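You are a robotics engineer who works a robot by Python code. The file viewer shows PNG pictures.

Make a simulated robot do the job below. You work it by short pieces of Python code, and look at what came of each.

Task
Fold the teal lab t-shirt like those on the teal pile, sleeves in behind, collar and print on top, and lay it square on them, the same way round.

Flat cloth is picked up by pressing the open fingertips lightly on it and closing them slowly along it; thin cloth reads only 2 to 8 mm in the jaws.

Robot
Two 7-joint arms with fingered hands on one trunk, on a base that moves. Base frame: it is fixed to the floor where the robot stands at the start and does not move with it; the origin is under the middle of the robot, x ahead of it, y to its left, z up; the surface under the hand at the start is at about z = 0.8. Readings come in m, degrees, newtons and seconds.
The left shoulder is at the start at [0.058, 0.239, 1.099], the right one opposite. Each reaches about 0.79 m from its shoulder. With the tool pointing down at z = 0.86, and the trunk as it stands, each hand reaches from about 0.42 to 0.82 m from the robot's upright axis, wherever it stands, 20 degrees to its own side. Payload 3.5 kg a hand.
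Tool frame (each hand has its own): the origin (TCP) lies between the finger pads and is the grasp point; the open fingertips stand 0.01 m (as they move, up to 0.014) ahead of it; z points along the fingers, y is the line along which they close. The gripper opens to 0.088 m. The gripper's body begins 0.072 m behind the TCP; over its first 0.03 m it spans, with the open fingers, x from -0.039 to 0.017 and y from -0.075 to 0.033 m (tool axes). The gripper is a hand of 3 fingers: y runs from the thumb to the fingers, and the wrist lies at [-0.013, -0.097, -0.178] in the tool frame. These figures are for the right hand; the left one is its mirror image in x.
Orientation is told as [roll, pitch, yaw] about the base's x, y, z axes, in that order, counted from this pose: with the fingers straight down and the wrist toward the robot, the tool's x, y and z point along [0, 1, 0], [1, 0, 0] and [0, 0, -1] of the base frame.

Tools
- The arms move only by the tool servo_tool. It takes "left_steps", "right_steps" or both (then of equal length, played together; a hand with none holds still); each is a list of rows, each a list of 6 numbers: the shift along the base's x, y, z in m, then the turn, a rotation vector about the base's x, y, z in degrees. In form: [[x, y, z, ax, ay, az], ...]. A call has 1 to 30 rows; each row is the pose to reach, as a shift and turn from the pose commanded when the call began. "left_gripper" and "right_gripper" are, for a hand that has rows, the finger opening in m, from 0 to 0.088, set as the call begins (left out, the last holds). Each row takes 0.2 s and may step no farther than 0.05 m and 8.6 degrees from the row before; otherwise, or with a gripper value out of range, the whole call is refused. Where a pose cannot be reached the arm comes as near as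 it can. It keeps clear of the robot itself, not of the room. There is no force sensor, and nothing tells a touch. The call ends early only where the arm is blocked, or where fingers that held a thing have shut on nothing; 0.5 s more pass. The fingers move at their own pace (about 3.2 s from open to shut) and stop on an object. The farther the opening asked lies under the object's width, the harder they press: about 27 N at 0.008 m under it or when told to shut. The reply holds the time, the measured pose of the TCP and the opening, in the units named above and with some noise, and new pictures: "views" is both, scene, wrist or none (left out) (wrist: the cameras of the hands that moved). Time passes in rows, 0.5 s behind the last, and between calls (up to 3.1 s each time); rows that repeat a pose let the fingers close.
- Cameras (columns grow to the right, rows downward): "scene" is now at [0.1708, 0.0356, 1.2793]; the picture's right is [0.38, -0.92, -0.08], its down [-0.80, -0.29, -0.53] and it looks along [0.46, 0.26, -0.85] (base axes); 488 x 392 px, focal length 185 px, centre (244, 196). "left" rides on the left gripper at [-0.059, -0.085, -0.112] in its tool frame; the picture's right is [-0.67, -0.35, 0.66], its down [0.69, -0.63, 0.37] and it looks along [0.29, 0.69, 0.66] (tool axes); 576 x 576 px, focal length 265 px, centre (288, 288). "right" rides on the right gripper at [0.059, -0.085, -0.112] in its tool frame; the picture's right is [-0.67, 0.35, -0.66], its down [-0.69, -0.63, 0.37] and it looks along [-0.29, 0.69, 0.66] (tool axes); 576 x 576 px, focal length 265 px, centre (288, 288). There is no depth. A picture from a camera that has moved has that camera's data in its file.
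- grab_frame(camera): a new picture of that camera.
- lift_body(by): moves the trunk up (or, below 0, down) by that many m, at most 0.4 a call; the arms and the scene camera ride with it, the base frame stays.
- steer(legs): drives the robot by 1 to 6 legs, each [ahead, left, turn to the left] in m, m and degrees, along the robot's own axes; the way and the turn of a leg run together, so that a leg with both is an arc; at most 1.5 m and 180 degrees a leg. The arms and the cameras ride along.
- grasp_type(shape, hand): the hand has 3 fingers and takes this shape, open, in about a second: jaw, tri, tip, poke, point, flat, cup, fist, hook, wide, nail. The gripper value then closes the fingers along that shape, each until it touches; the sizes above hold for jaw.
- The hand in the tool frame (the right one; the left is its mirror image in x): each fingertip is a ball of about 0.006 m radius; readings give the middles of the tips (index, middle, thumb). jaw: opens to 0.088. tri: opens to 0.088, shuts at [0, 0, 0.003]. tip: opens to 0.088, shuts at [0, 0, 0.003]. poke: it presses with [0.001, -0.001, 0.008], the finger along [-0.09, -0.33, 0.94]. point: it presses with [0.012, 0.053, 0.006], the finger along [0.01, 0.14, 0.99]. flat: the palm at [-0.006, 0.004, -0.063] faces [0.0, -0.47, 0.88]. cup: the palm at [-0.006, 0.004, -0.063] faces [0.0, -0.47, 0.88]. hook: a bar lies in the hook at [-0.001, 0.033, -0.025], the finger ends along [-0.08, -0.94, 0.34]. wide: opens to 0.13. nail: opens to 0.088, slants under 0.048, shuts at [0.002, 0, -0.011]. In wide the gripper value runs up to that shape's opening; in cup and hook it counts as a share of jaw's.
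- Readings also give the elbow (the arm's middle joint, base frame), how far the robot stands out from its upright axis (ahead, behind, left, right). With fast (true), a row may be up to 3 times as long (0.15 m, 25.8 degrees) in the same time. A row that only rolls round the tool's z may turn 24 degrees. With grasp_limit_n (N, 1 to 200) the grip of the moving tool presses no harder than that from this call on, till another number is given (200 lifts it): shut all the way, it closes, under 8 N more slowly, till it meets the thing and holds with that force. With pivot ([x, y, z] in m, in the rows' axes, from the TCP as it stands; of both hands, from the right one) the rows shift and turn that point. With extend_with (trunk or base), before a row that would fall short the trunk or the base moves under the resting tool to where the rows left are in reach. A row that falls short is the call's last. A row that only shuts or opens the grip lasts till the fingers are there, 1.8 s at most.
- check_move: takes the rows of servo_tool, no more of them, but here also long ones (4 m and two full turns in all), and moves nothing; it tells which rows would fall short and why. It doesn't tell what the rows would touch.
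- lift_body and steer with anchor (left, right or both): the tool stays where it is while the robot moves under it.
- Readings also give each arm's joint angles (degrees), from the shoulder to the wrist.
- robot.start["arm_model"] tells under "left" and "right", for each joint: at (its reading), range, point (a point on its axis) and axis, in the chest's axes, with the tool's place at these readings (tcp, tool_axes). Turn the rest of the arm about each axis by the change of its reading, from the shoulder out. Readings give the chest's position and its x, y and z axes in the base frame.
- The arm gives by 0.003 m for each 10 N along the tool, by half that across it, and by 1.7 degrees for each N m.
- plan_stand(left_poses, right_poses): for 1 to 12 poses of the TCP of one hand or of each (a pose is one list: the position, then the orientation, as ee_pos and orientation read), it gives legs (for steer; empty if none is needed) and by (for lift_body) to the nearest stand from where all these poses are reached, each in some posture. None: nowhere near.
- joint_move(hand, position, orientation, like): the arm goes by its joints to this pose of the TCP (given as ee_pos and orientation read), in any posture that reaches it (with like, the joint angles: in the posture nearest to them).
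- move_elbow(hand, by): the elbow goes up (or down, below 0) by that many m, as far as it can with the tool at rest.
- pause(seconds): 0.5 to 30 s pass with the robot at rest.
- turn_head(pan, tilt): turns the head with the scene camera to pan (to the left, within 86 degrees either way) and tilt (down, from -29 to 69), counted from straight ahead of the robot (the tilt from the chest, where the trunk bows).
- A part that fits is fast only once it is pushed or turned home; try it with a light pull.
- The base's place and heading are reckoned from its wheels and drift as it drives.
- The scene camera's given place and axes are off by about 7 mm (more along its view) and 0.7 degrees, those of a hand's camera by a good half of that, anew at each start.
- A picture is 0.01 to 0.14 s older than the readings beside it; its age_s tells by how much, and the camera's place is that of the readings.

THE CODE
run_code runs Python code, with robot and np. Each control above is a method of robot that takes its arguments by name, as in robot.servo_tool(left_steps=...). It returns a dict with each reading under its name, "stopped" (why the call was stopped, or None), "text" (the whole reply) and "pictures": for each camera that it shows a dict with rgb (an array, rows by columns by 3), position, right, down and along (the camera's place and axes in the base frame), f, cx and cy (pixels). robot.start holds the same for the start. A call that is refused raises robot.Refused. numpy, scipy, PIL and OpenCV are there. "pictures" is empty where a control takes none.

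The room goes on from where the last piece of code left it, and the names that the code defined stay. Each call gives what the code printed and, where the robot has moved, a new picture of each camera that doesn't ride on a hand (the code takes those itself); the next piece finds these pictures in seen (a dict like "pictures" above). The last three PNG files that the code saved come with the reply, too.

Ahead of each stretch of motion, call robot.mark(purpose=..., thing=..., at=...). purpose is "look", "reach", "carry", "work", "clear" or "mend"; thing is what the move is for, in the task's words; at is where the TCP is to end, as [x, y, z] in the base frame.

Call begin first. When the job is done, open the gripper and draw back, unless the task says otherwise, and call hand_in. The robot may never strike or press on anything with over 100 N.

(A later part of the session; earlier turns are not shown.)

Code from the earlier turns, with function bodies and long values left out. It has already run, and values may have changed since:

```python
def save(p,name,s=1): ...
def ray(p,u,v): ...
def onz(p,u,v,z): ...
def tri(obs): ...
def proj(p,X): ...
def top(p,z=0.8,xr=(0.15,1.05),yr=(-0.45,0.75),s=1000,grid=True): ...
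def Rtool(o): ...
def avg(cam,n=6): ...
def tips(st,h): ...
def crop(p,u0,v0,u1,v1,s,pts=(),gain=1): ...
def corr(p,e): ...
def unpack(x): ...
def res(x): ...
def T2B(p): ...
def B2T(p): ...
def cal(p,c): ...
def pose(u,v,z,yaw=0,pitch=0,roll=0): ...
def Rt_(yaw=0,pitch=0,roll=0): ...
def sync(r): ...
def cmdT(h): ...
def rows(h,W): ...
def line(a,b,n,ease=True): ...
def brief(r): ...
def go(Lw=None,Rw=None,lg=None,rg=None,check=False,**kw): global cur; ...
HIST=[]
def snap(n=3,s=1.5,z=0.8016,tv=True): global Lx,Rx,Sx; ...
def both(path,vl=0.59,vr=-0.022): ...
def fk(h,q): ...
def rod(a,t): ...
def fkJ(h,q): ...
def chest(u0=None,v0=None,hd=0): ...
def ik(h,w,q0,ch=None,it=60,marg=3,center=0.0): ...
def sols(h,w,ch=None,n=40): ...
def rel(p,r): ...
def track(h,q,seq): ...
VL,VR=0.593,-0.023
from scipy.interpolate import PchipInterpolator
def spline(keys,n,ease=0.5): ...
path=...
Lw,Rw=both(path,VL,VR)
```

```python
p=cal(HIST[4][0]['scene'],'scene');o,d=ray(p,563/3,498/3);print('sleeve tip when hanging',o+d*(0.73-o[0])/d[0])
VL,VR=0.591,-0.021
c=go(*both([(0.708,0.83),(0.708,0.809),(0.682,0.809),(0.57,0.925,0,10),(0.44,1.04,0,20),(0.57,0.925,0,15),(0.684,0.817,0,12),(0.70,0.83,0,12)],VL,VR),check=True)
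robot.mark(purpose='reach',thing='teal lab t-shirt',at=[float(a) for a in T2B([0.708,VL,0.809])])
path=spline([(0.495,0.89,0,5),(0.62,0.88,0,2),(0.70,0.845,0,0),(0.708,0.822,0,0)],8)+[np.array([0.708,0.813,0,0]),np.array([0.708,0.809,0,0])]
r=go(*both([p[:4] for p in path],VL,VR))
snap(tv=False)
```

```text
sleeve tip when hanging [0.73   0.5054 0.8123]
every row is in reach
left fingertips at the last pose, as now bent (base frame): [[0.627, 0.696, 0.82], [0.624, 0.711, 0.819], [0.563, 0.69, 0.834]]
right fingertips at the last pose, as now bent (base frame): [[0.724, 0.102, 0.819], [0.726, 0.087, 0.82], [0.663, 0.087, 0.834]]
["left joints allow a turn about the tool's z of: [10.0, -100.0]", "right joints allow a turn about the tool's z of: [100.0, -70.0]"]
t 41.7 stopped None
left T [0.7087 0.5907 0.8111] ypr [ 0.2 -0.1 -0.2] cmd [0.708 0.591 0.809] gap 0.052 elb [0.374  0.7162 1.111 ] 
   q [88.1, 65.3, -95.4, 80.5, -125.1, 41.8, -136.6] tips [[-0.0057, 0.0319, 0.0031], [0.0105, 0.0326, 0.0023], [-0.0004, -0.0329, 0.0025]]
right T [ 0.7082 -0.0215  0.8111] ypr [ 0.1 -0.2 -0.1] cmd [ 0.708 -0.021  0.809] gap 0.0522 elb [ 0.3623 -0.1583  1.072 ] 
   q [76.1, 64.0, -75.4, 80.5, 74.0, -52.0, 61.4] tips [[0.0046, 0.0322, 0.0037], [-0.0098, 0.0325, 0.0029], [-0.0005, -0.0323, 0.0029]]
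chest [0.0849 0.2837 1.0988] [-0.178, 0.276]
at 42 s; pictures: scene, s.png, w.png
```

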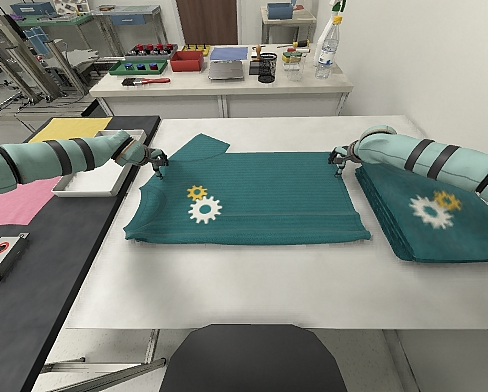

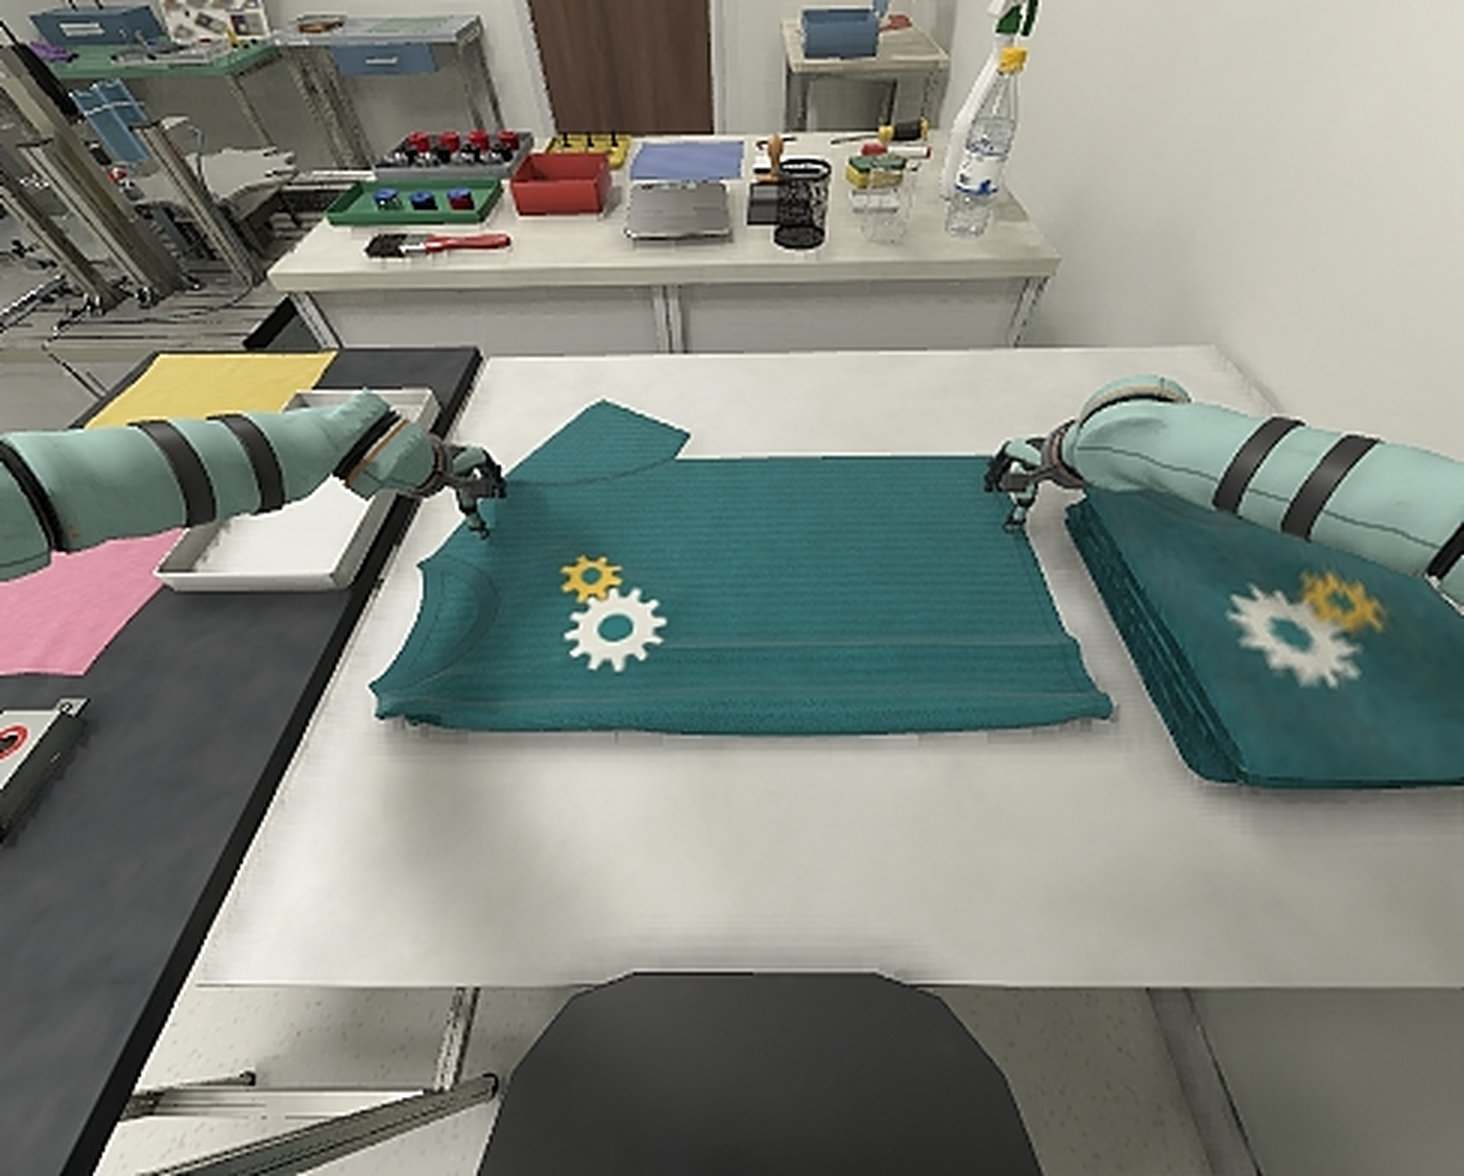

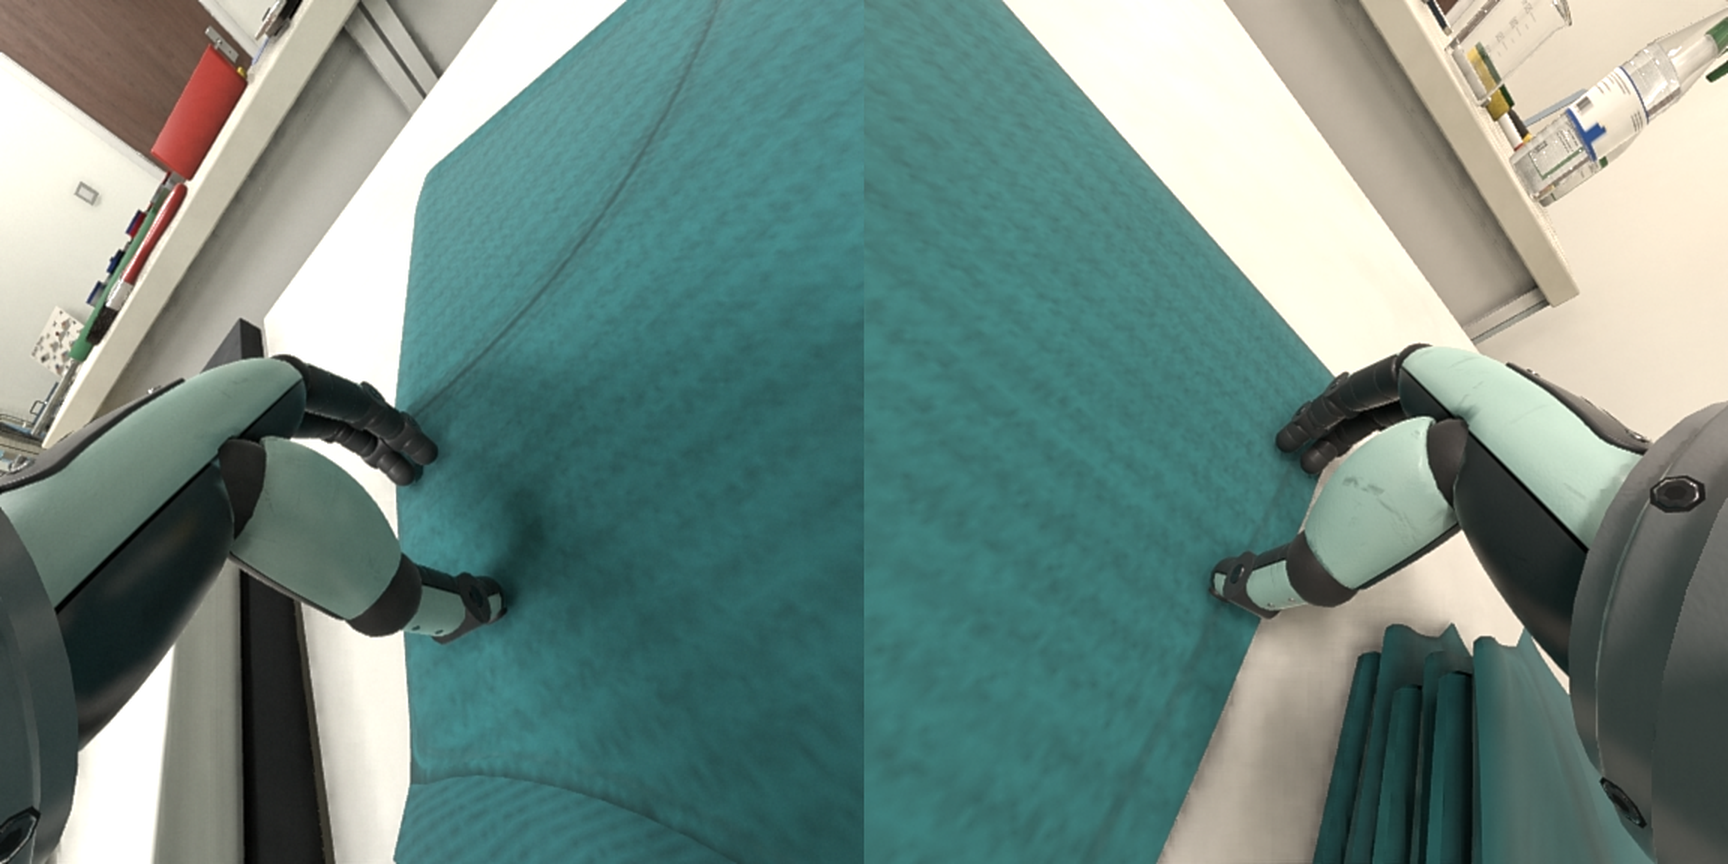

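```python
path=[(0.708-0.025*(i+1)/9,0.809) for i in range(9)]+[(0.683,0.809)]
r=go(*both(path,VL,VR),lg=0,rg=0)
snap(tv=False)
```

```text
["left joints allow a turn about the tool's z of: [10.0, -120.0]", "right joints allow a turn about the tool's z of: [120.0, -90.0]"]
t 44.2 stopped None
left T [0.6838 0.5907 0.812 ] ypr [ 0.2 -0.1 -0.3] cmd [0.683 0.591 0.809] gap 0.0 elb [0.3593 0.7318 1.118 ] 
   q [87.7, 69.3, -95.5, 88.2, -130.7, 43.2, -131.2] tips [[-0.0057, 0.0038, 0.0041], [0.0089, 0.0039, 0.0038], [0.0004, -0.0104, 0.0031]]
right T [ 0.6837 -0.0206  0.8123] ypr [ 0.1 -0.2  0. ] cmd [ 0.683 -0.021  0.809] gap 0.0 elb [ 0.3477 -0.1731  1.077 ] 
   q [74.5, 67.9, -75.0, 88.2, 71.0, -53.4, 66.9] tips [[0.0051, 0.0041, 0.0041], [-0.0088, 0.0046, 0.004], [0.0001, -0.0114, 0.004]]
chest [0.0848 0.2837 1.0986] [-0.178, 0.276]
at 45 s; pictures: scene, s.png, w.png
```

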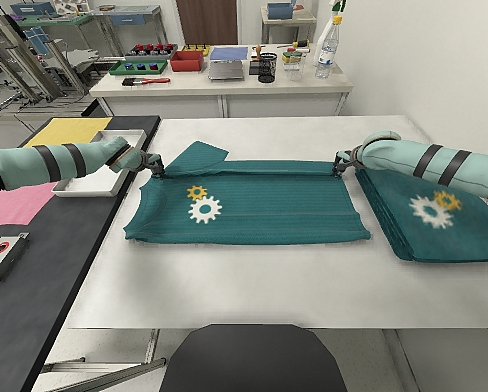

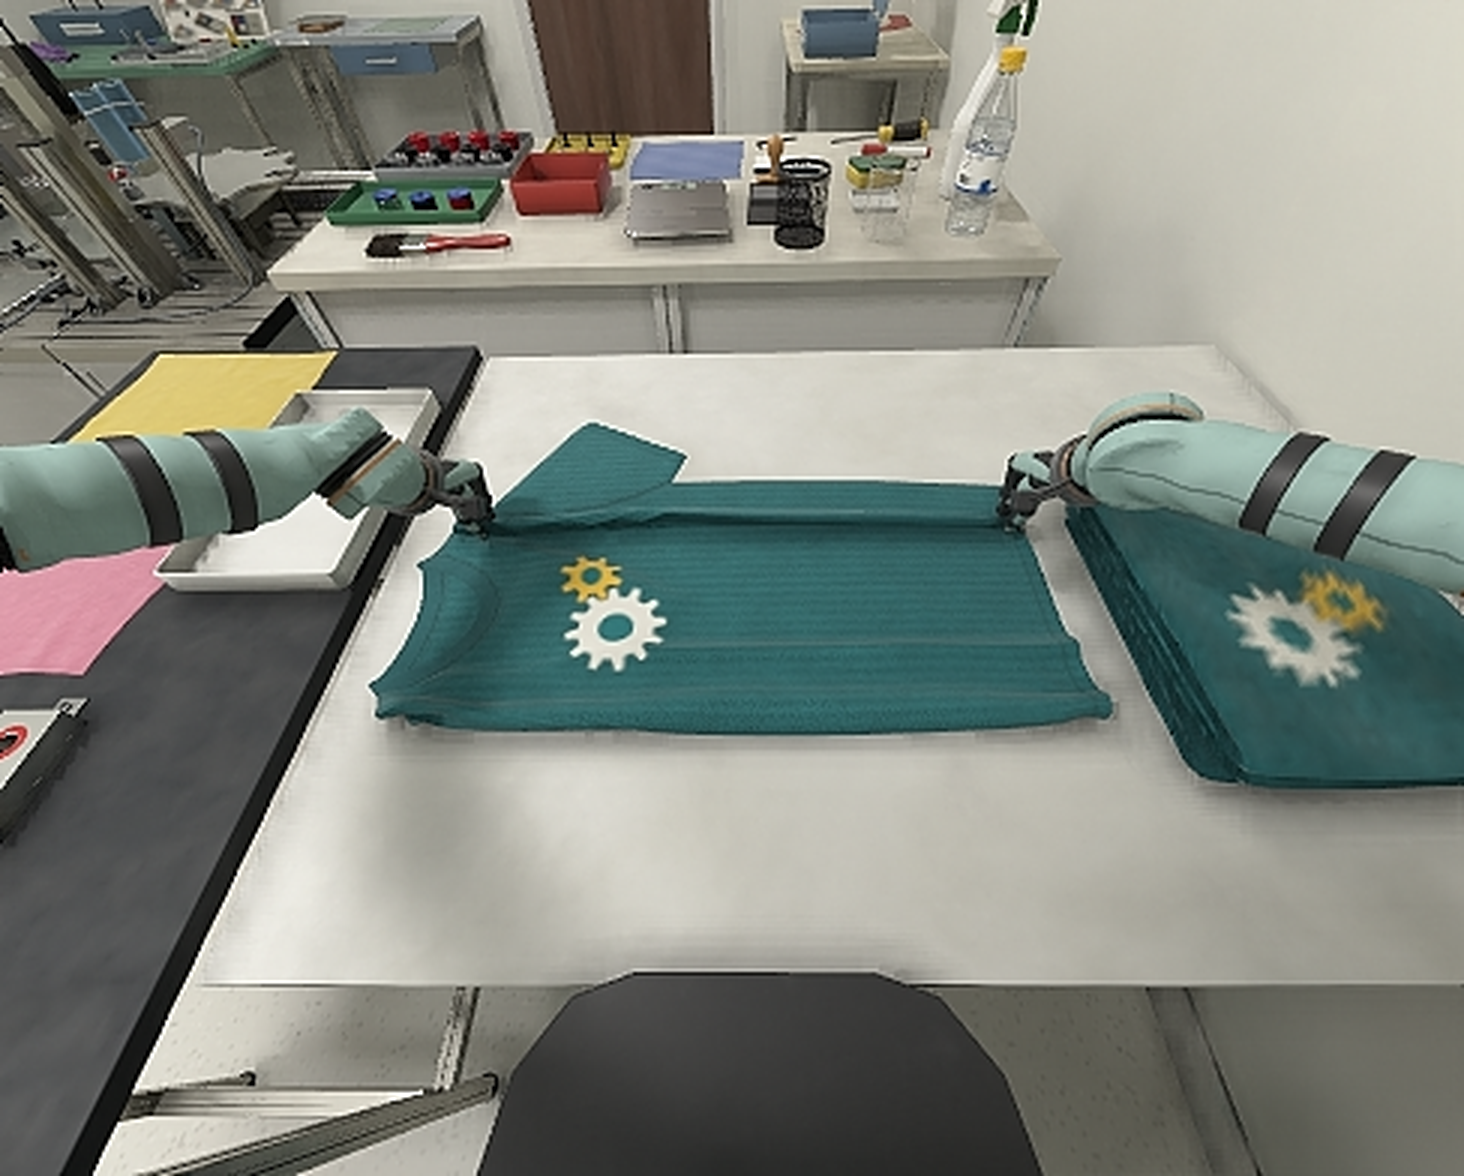

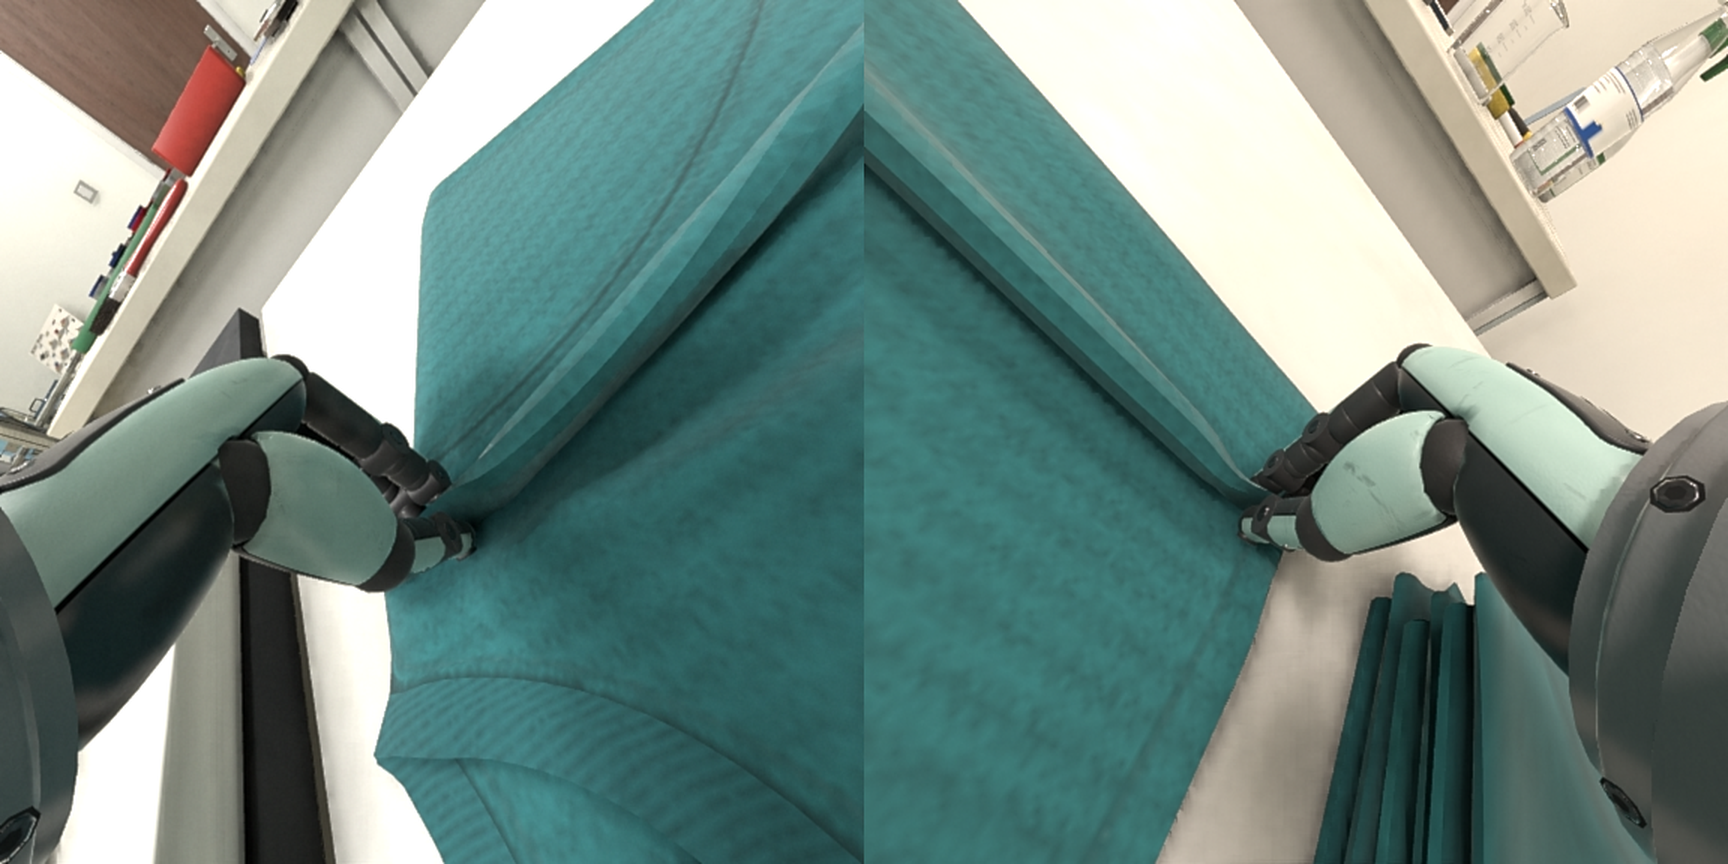

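```python
robot.mark(purpose='work',thing='teal lab t-shirt: fold the far side and sleeve in behind',at=[float(a) for a in T2B([0.684,VL,0.817])])
path=spline([(0.683,0.809,0,0),(0.679,0.83,0,1),(0.635,0.885,0,5),(0.55,0.965,0,12),(0.445,1.055,0,20)],15)
Lw,Rw=both([p[:4] for p in path],VL,VR)
for i in range(len(Lw)):
    k=min(1,i/4)*0.002;Lw[i][1]+=k;Rw[i][1]-=k
VL,VR=0.593,-0.023
r=go(Lw,Rw)
snap(tv=False)
```

```text
["left joints allow a turn about the tool's z of: [0.0, -330.0]", "right joints allow a turn about the tool's z of: [90.0, -50.0]"]
t 48.3 stopped None
left T [0.4449 0.5927 1.0548] ypr [ 0.1 20.   0. ] cmd [0.445 0.593 1.055] gap 0.0 elb [0.1994 0.7953 1.217 ] 
   q [120.0, 105.1, -86.3, 126.8, -107.2, 100.9, -163.9] tips [[-0.0058, 0.0032, 0.0044], [0.0101, 0.0017, 0.0032], [0.0001, -0.0097, 0.0032]]
right T [ 0.4455 -0.0232  1.0547] ypr [-0.1 20.   0.1] cmd [ 0.445 -0.023  1.055] gap 0.0 elb [ 0.2049 -0.2289  1.209 ] 
   q [103.1, 103.9, -67.7, 126.3, 136.4, -103.2, 80.4] tips [[0.0058, 0.0027, 0.0038], [-0.0087, 0.0028, 0.0026], [-0.0004, -0.0099, 0.0038]]
chest [0.0847 0.284  1.0991] [-0.178, 0.276]
at 50 s; pictures: scene, s.png, w.png
```

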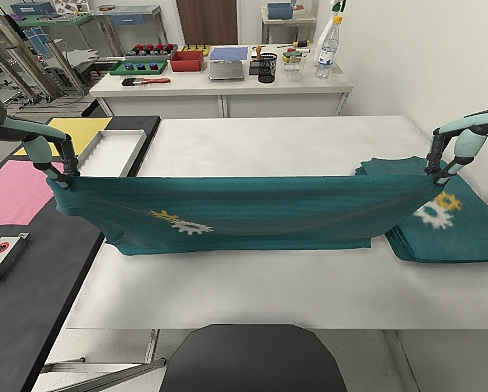

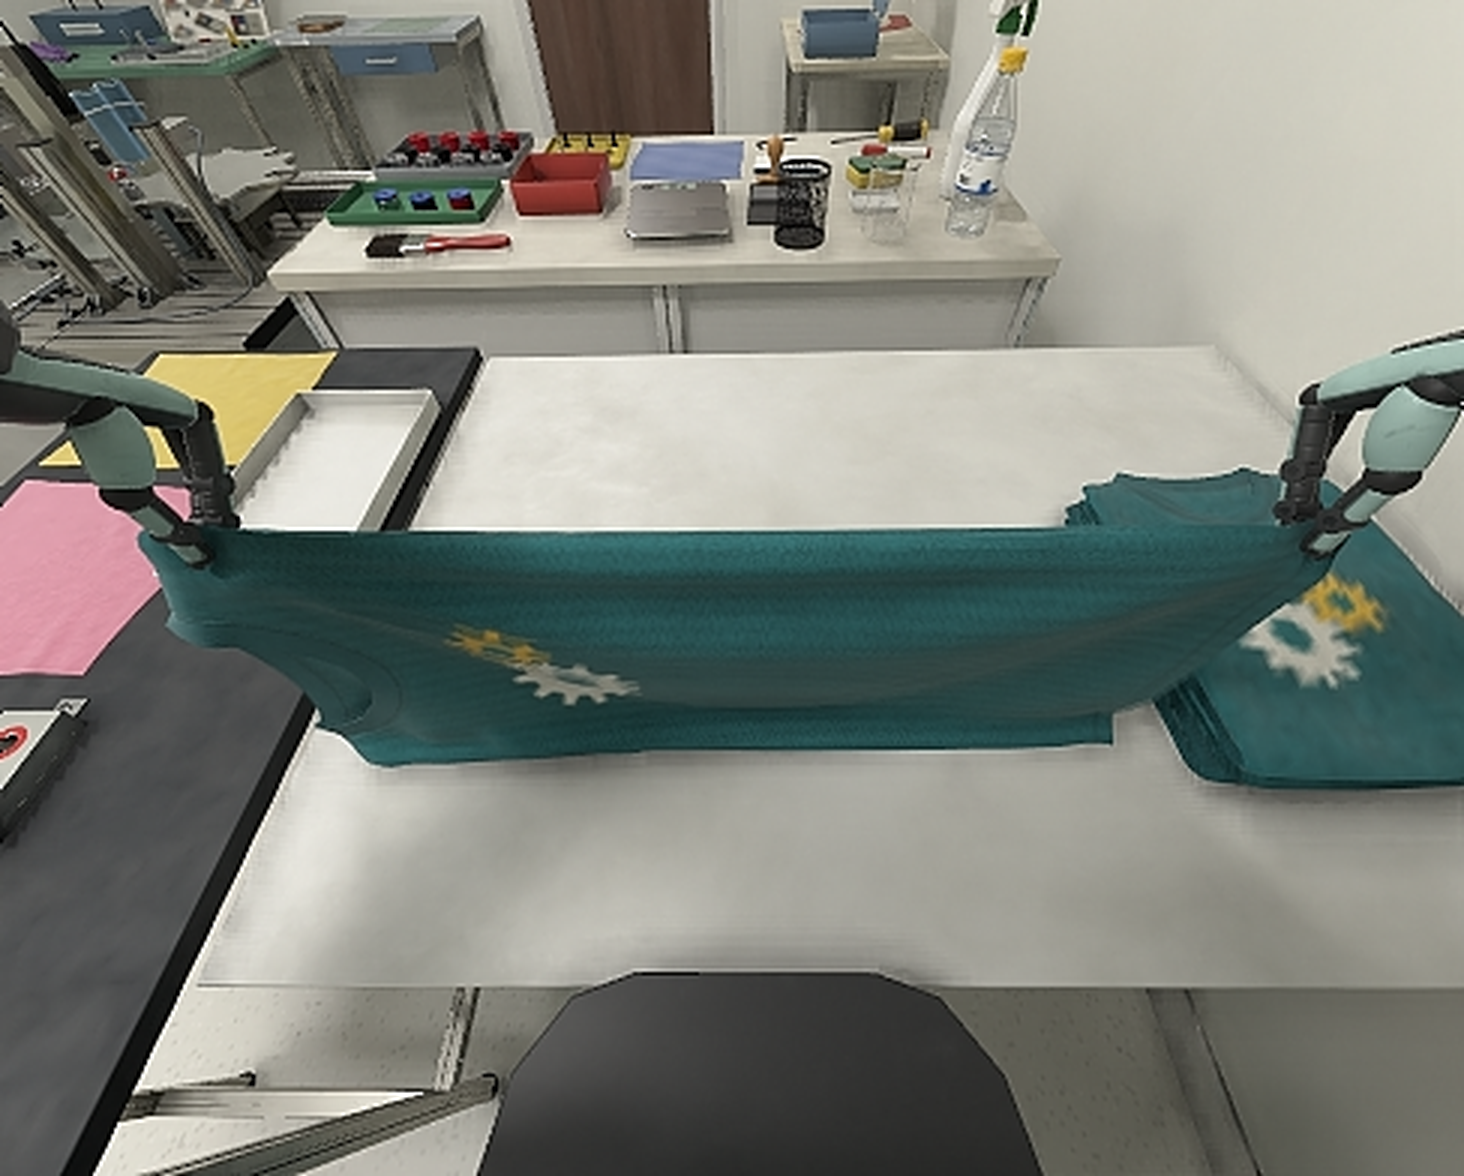

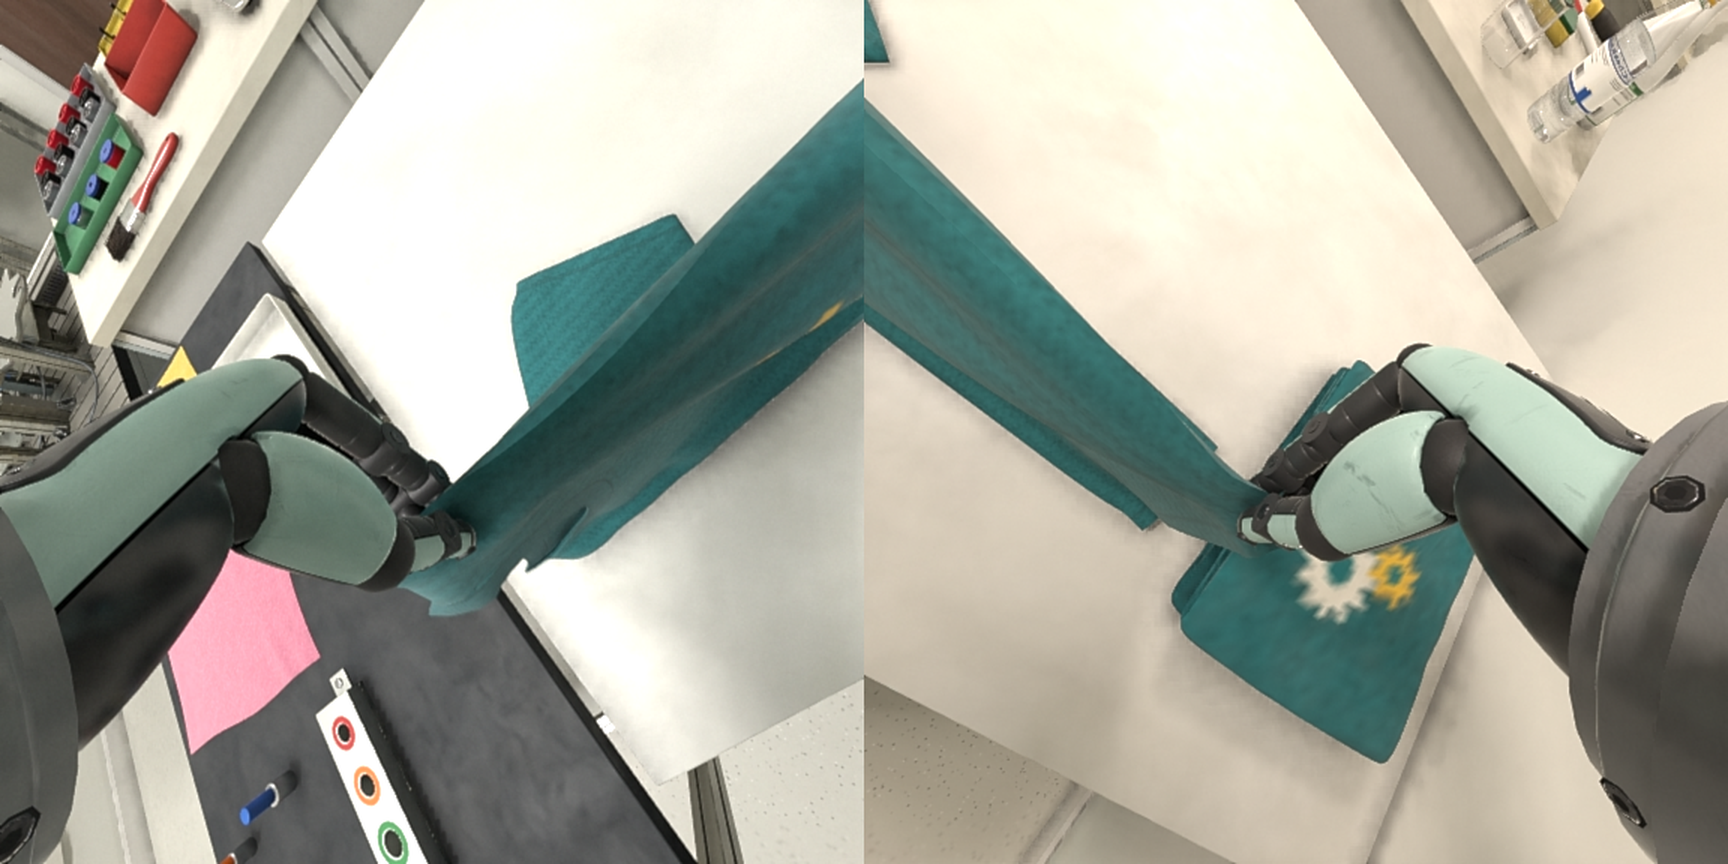

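```python
path=spline([(0.445,1.055,0,20),(0.462,1.056,0,20),(0.503,1.017,0,19),(0.59,0.926,0,16),(0.66,0.849,0,13),(0.686,0.818,0,12)],19)
r=go(*both([p[:4] for p in path],VL,VR))
snap(tv=True)
```

```text
["left joints allow a turn about the tool's z of: [10.0, -90.0]", "right joints allow a turn about the tool's z of: [90.0, -60.0]"]
t 53.9 stopped None
left T [0.6865 0.5933 0.8173] ypr [-0.1 12.2 -0. ] cmd [0.686 0.593 0.818] gap 0.0 elb [0.3789 0.7093 1.121 ] 
   q [90.9, 64.3, -95.6, 76.5, -109.2, 53.7, -156.1] tips [[-0.0058, 0.0032, 0.0044], [0.0101, 0.0017, 0.0032], [0.0001, -0.0097, 0.0032]]
right T [ 0.6856 -0.0231  0.8173] ypr [ 0.1 12.1  0.2] cmd [ 0.686 -0.023  0.818] gap 0.0 elb [ 0.3695 -0.1514  1.081 ] 
   q [78.9, 63.1, -74.8, 76.5, 92.9, -64.9, 53.8] tips [[0.0058, 0.0027, 0.0038], [-0.0099, 0.003, 0.0039], [-0.0004, -0.0099, 0.0038]]
chest [0.0865 0.2839 1.0992] [-0.178, 0.276]
at 54 s; pictures: scene, s.png, w.png, t1.png
```

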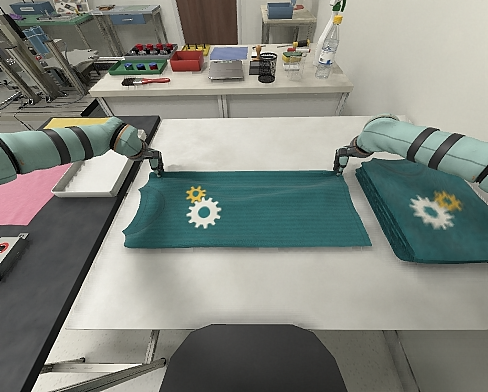

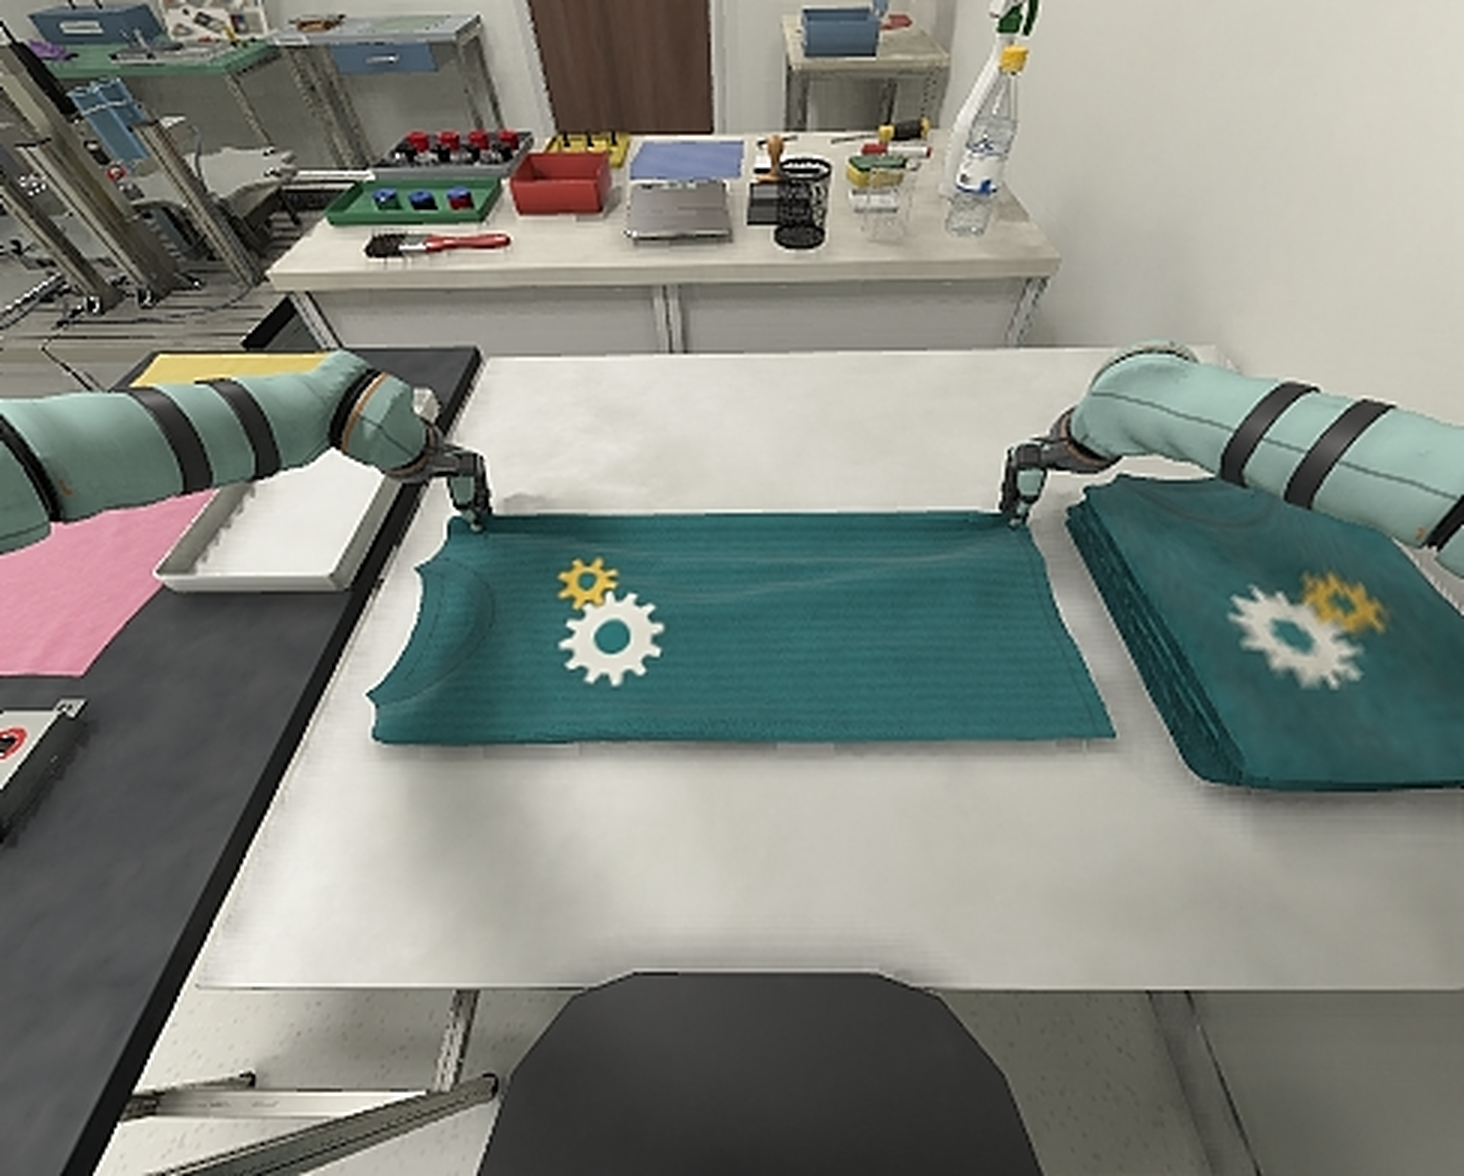

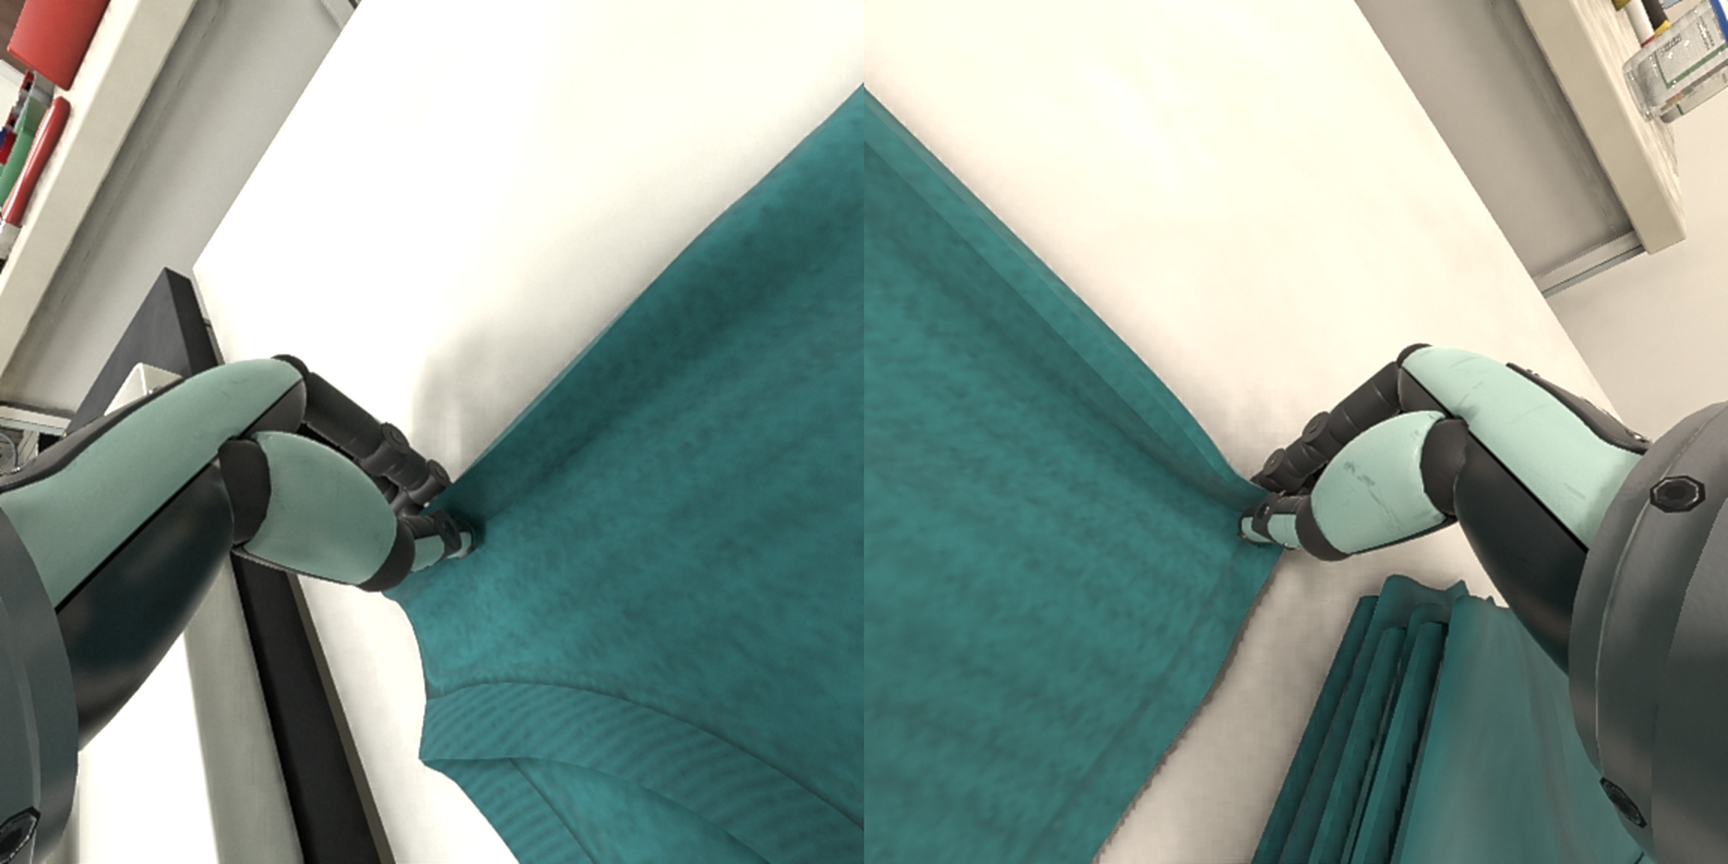

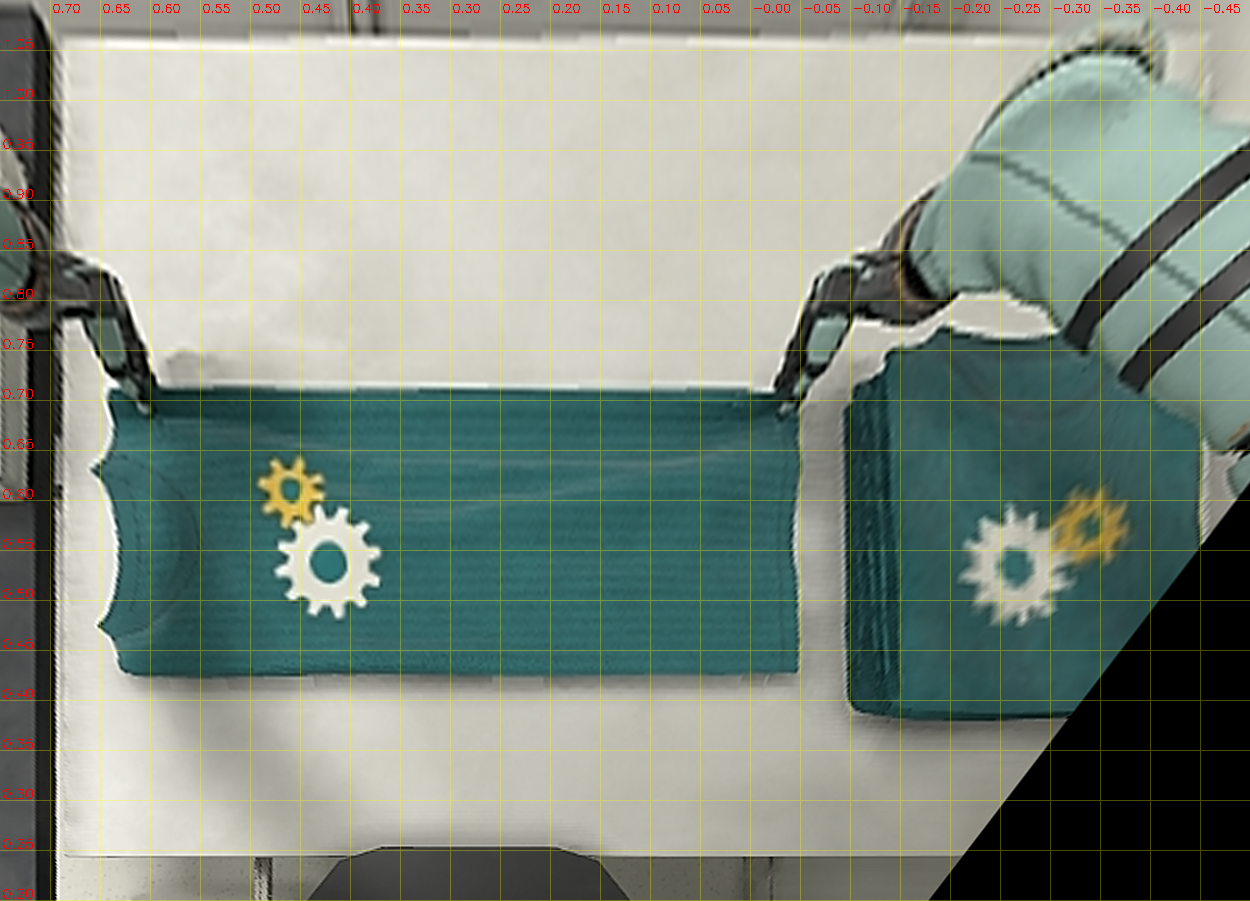

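```python
robot.mark(purpose='clear',thing='teal lab t-shirt',at=[float(a) for a in T2B([0.68,0.56,0.90])])
path=[(0.688,0.818,0,12),(0.690,0.818,0,11.5),(0.692,0.818,0,11),(0.695,0.818,0,10.5),(0.697,0.819,0,10),(0.70,0.820,0,9.5),(0.702,0.821,0,9),(0.705,0.823,0,8.5),(0.707,0.827,0,8),(0.709,0.836,0,7),(0.708,0.852,0,6),(0.702,0.873,0,4),(0.69,0.89,0,2)]
Lw,Rw=both(path,VL,VR)
r=go(Lw,Rw,lg=0.062,rg=0.062)
snap(tv=True)
```

```text
["left joints allow a turn about the tool's z of: [10.0, -120.0]", "right joints allow a turn about the tool's z of: [110.0, -80.0]"]
t 56.9 stopped None
left T [0.6905 0.5933 0.8892] ypr [-0.   2.1  0.1] cmd [0.69  0.593 0.89 ] gap 0.0596 elb [0.3524 0.7329 1.156 ] 
   q [96.3, 72.8, -94.2, 88.5, -119.0, 52.4, -145.8] tips [[-0.0049, 0.0368, 0.0028], [0.0082, 0.037, 0.0027], [-0.0001, -0.0378, 0.0014]]
right T [ 0.69   -0.0235  0.8892] ypr [ 0.2  2.1 -0.1] cmd [ 0.69  -0.023  0.89 ] gap 0.0635 elb [ 0.3474 -0.1751  1.111 ] 
   q [81.5, 71.0, -71.6, 88.3, 85.8, -64.1, 61.4] tips [[0.0046, 0.0368, 0.0032], [-0.0092, 0.0368, 0.003], [-0.0005, -0.0378, 0.003]]
chest [0.0858 0.2838 1.0991] [-0.178, 0.276]
at 57 s; pictures: scene, s.png, w.png, t1.png
```

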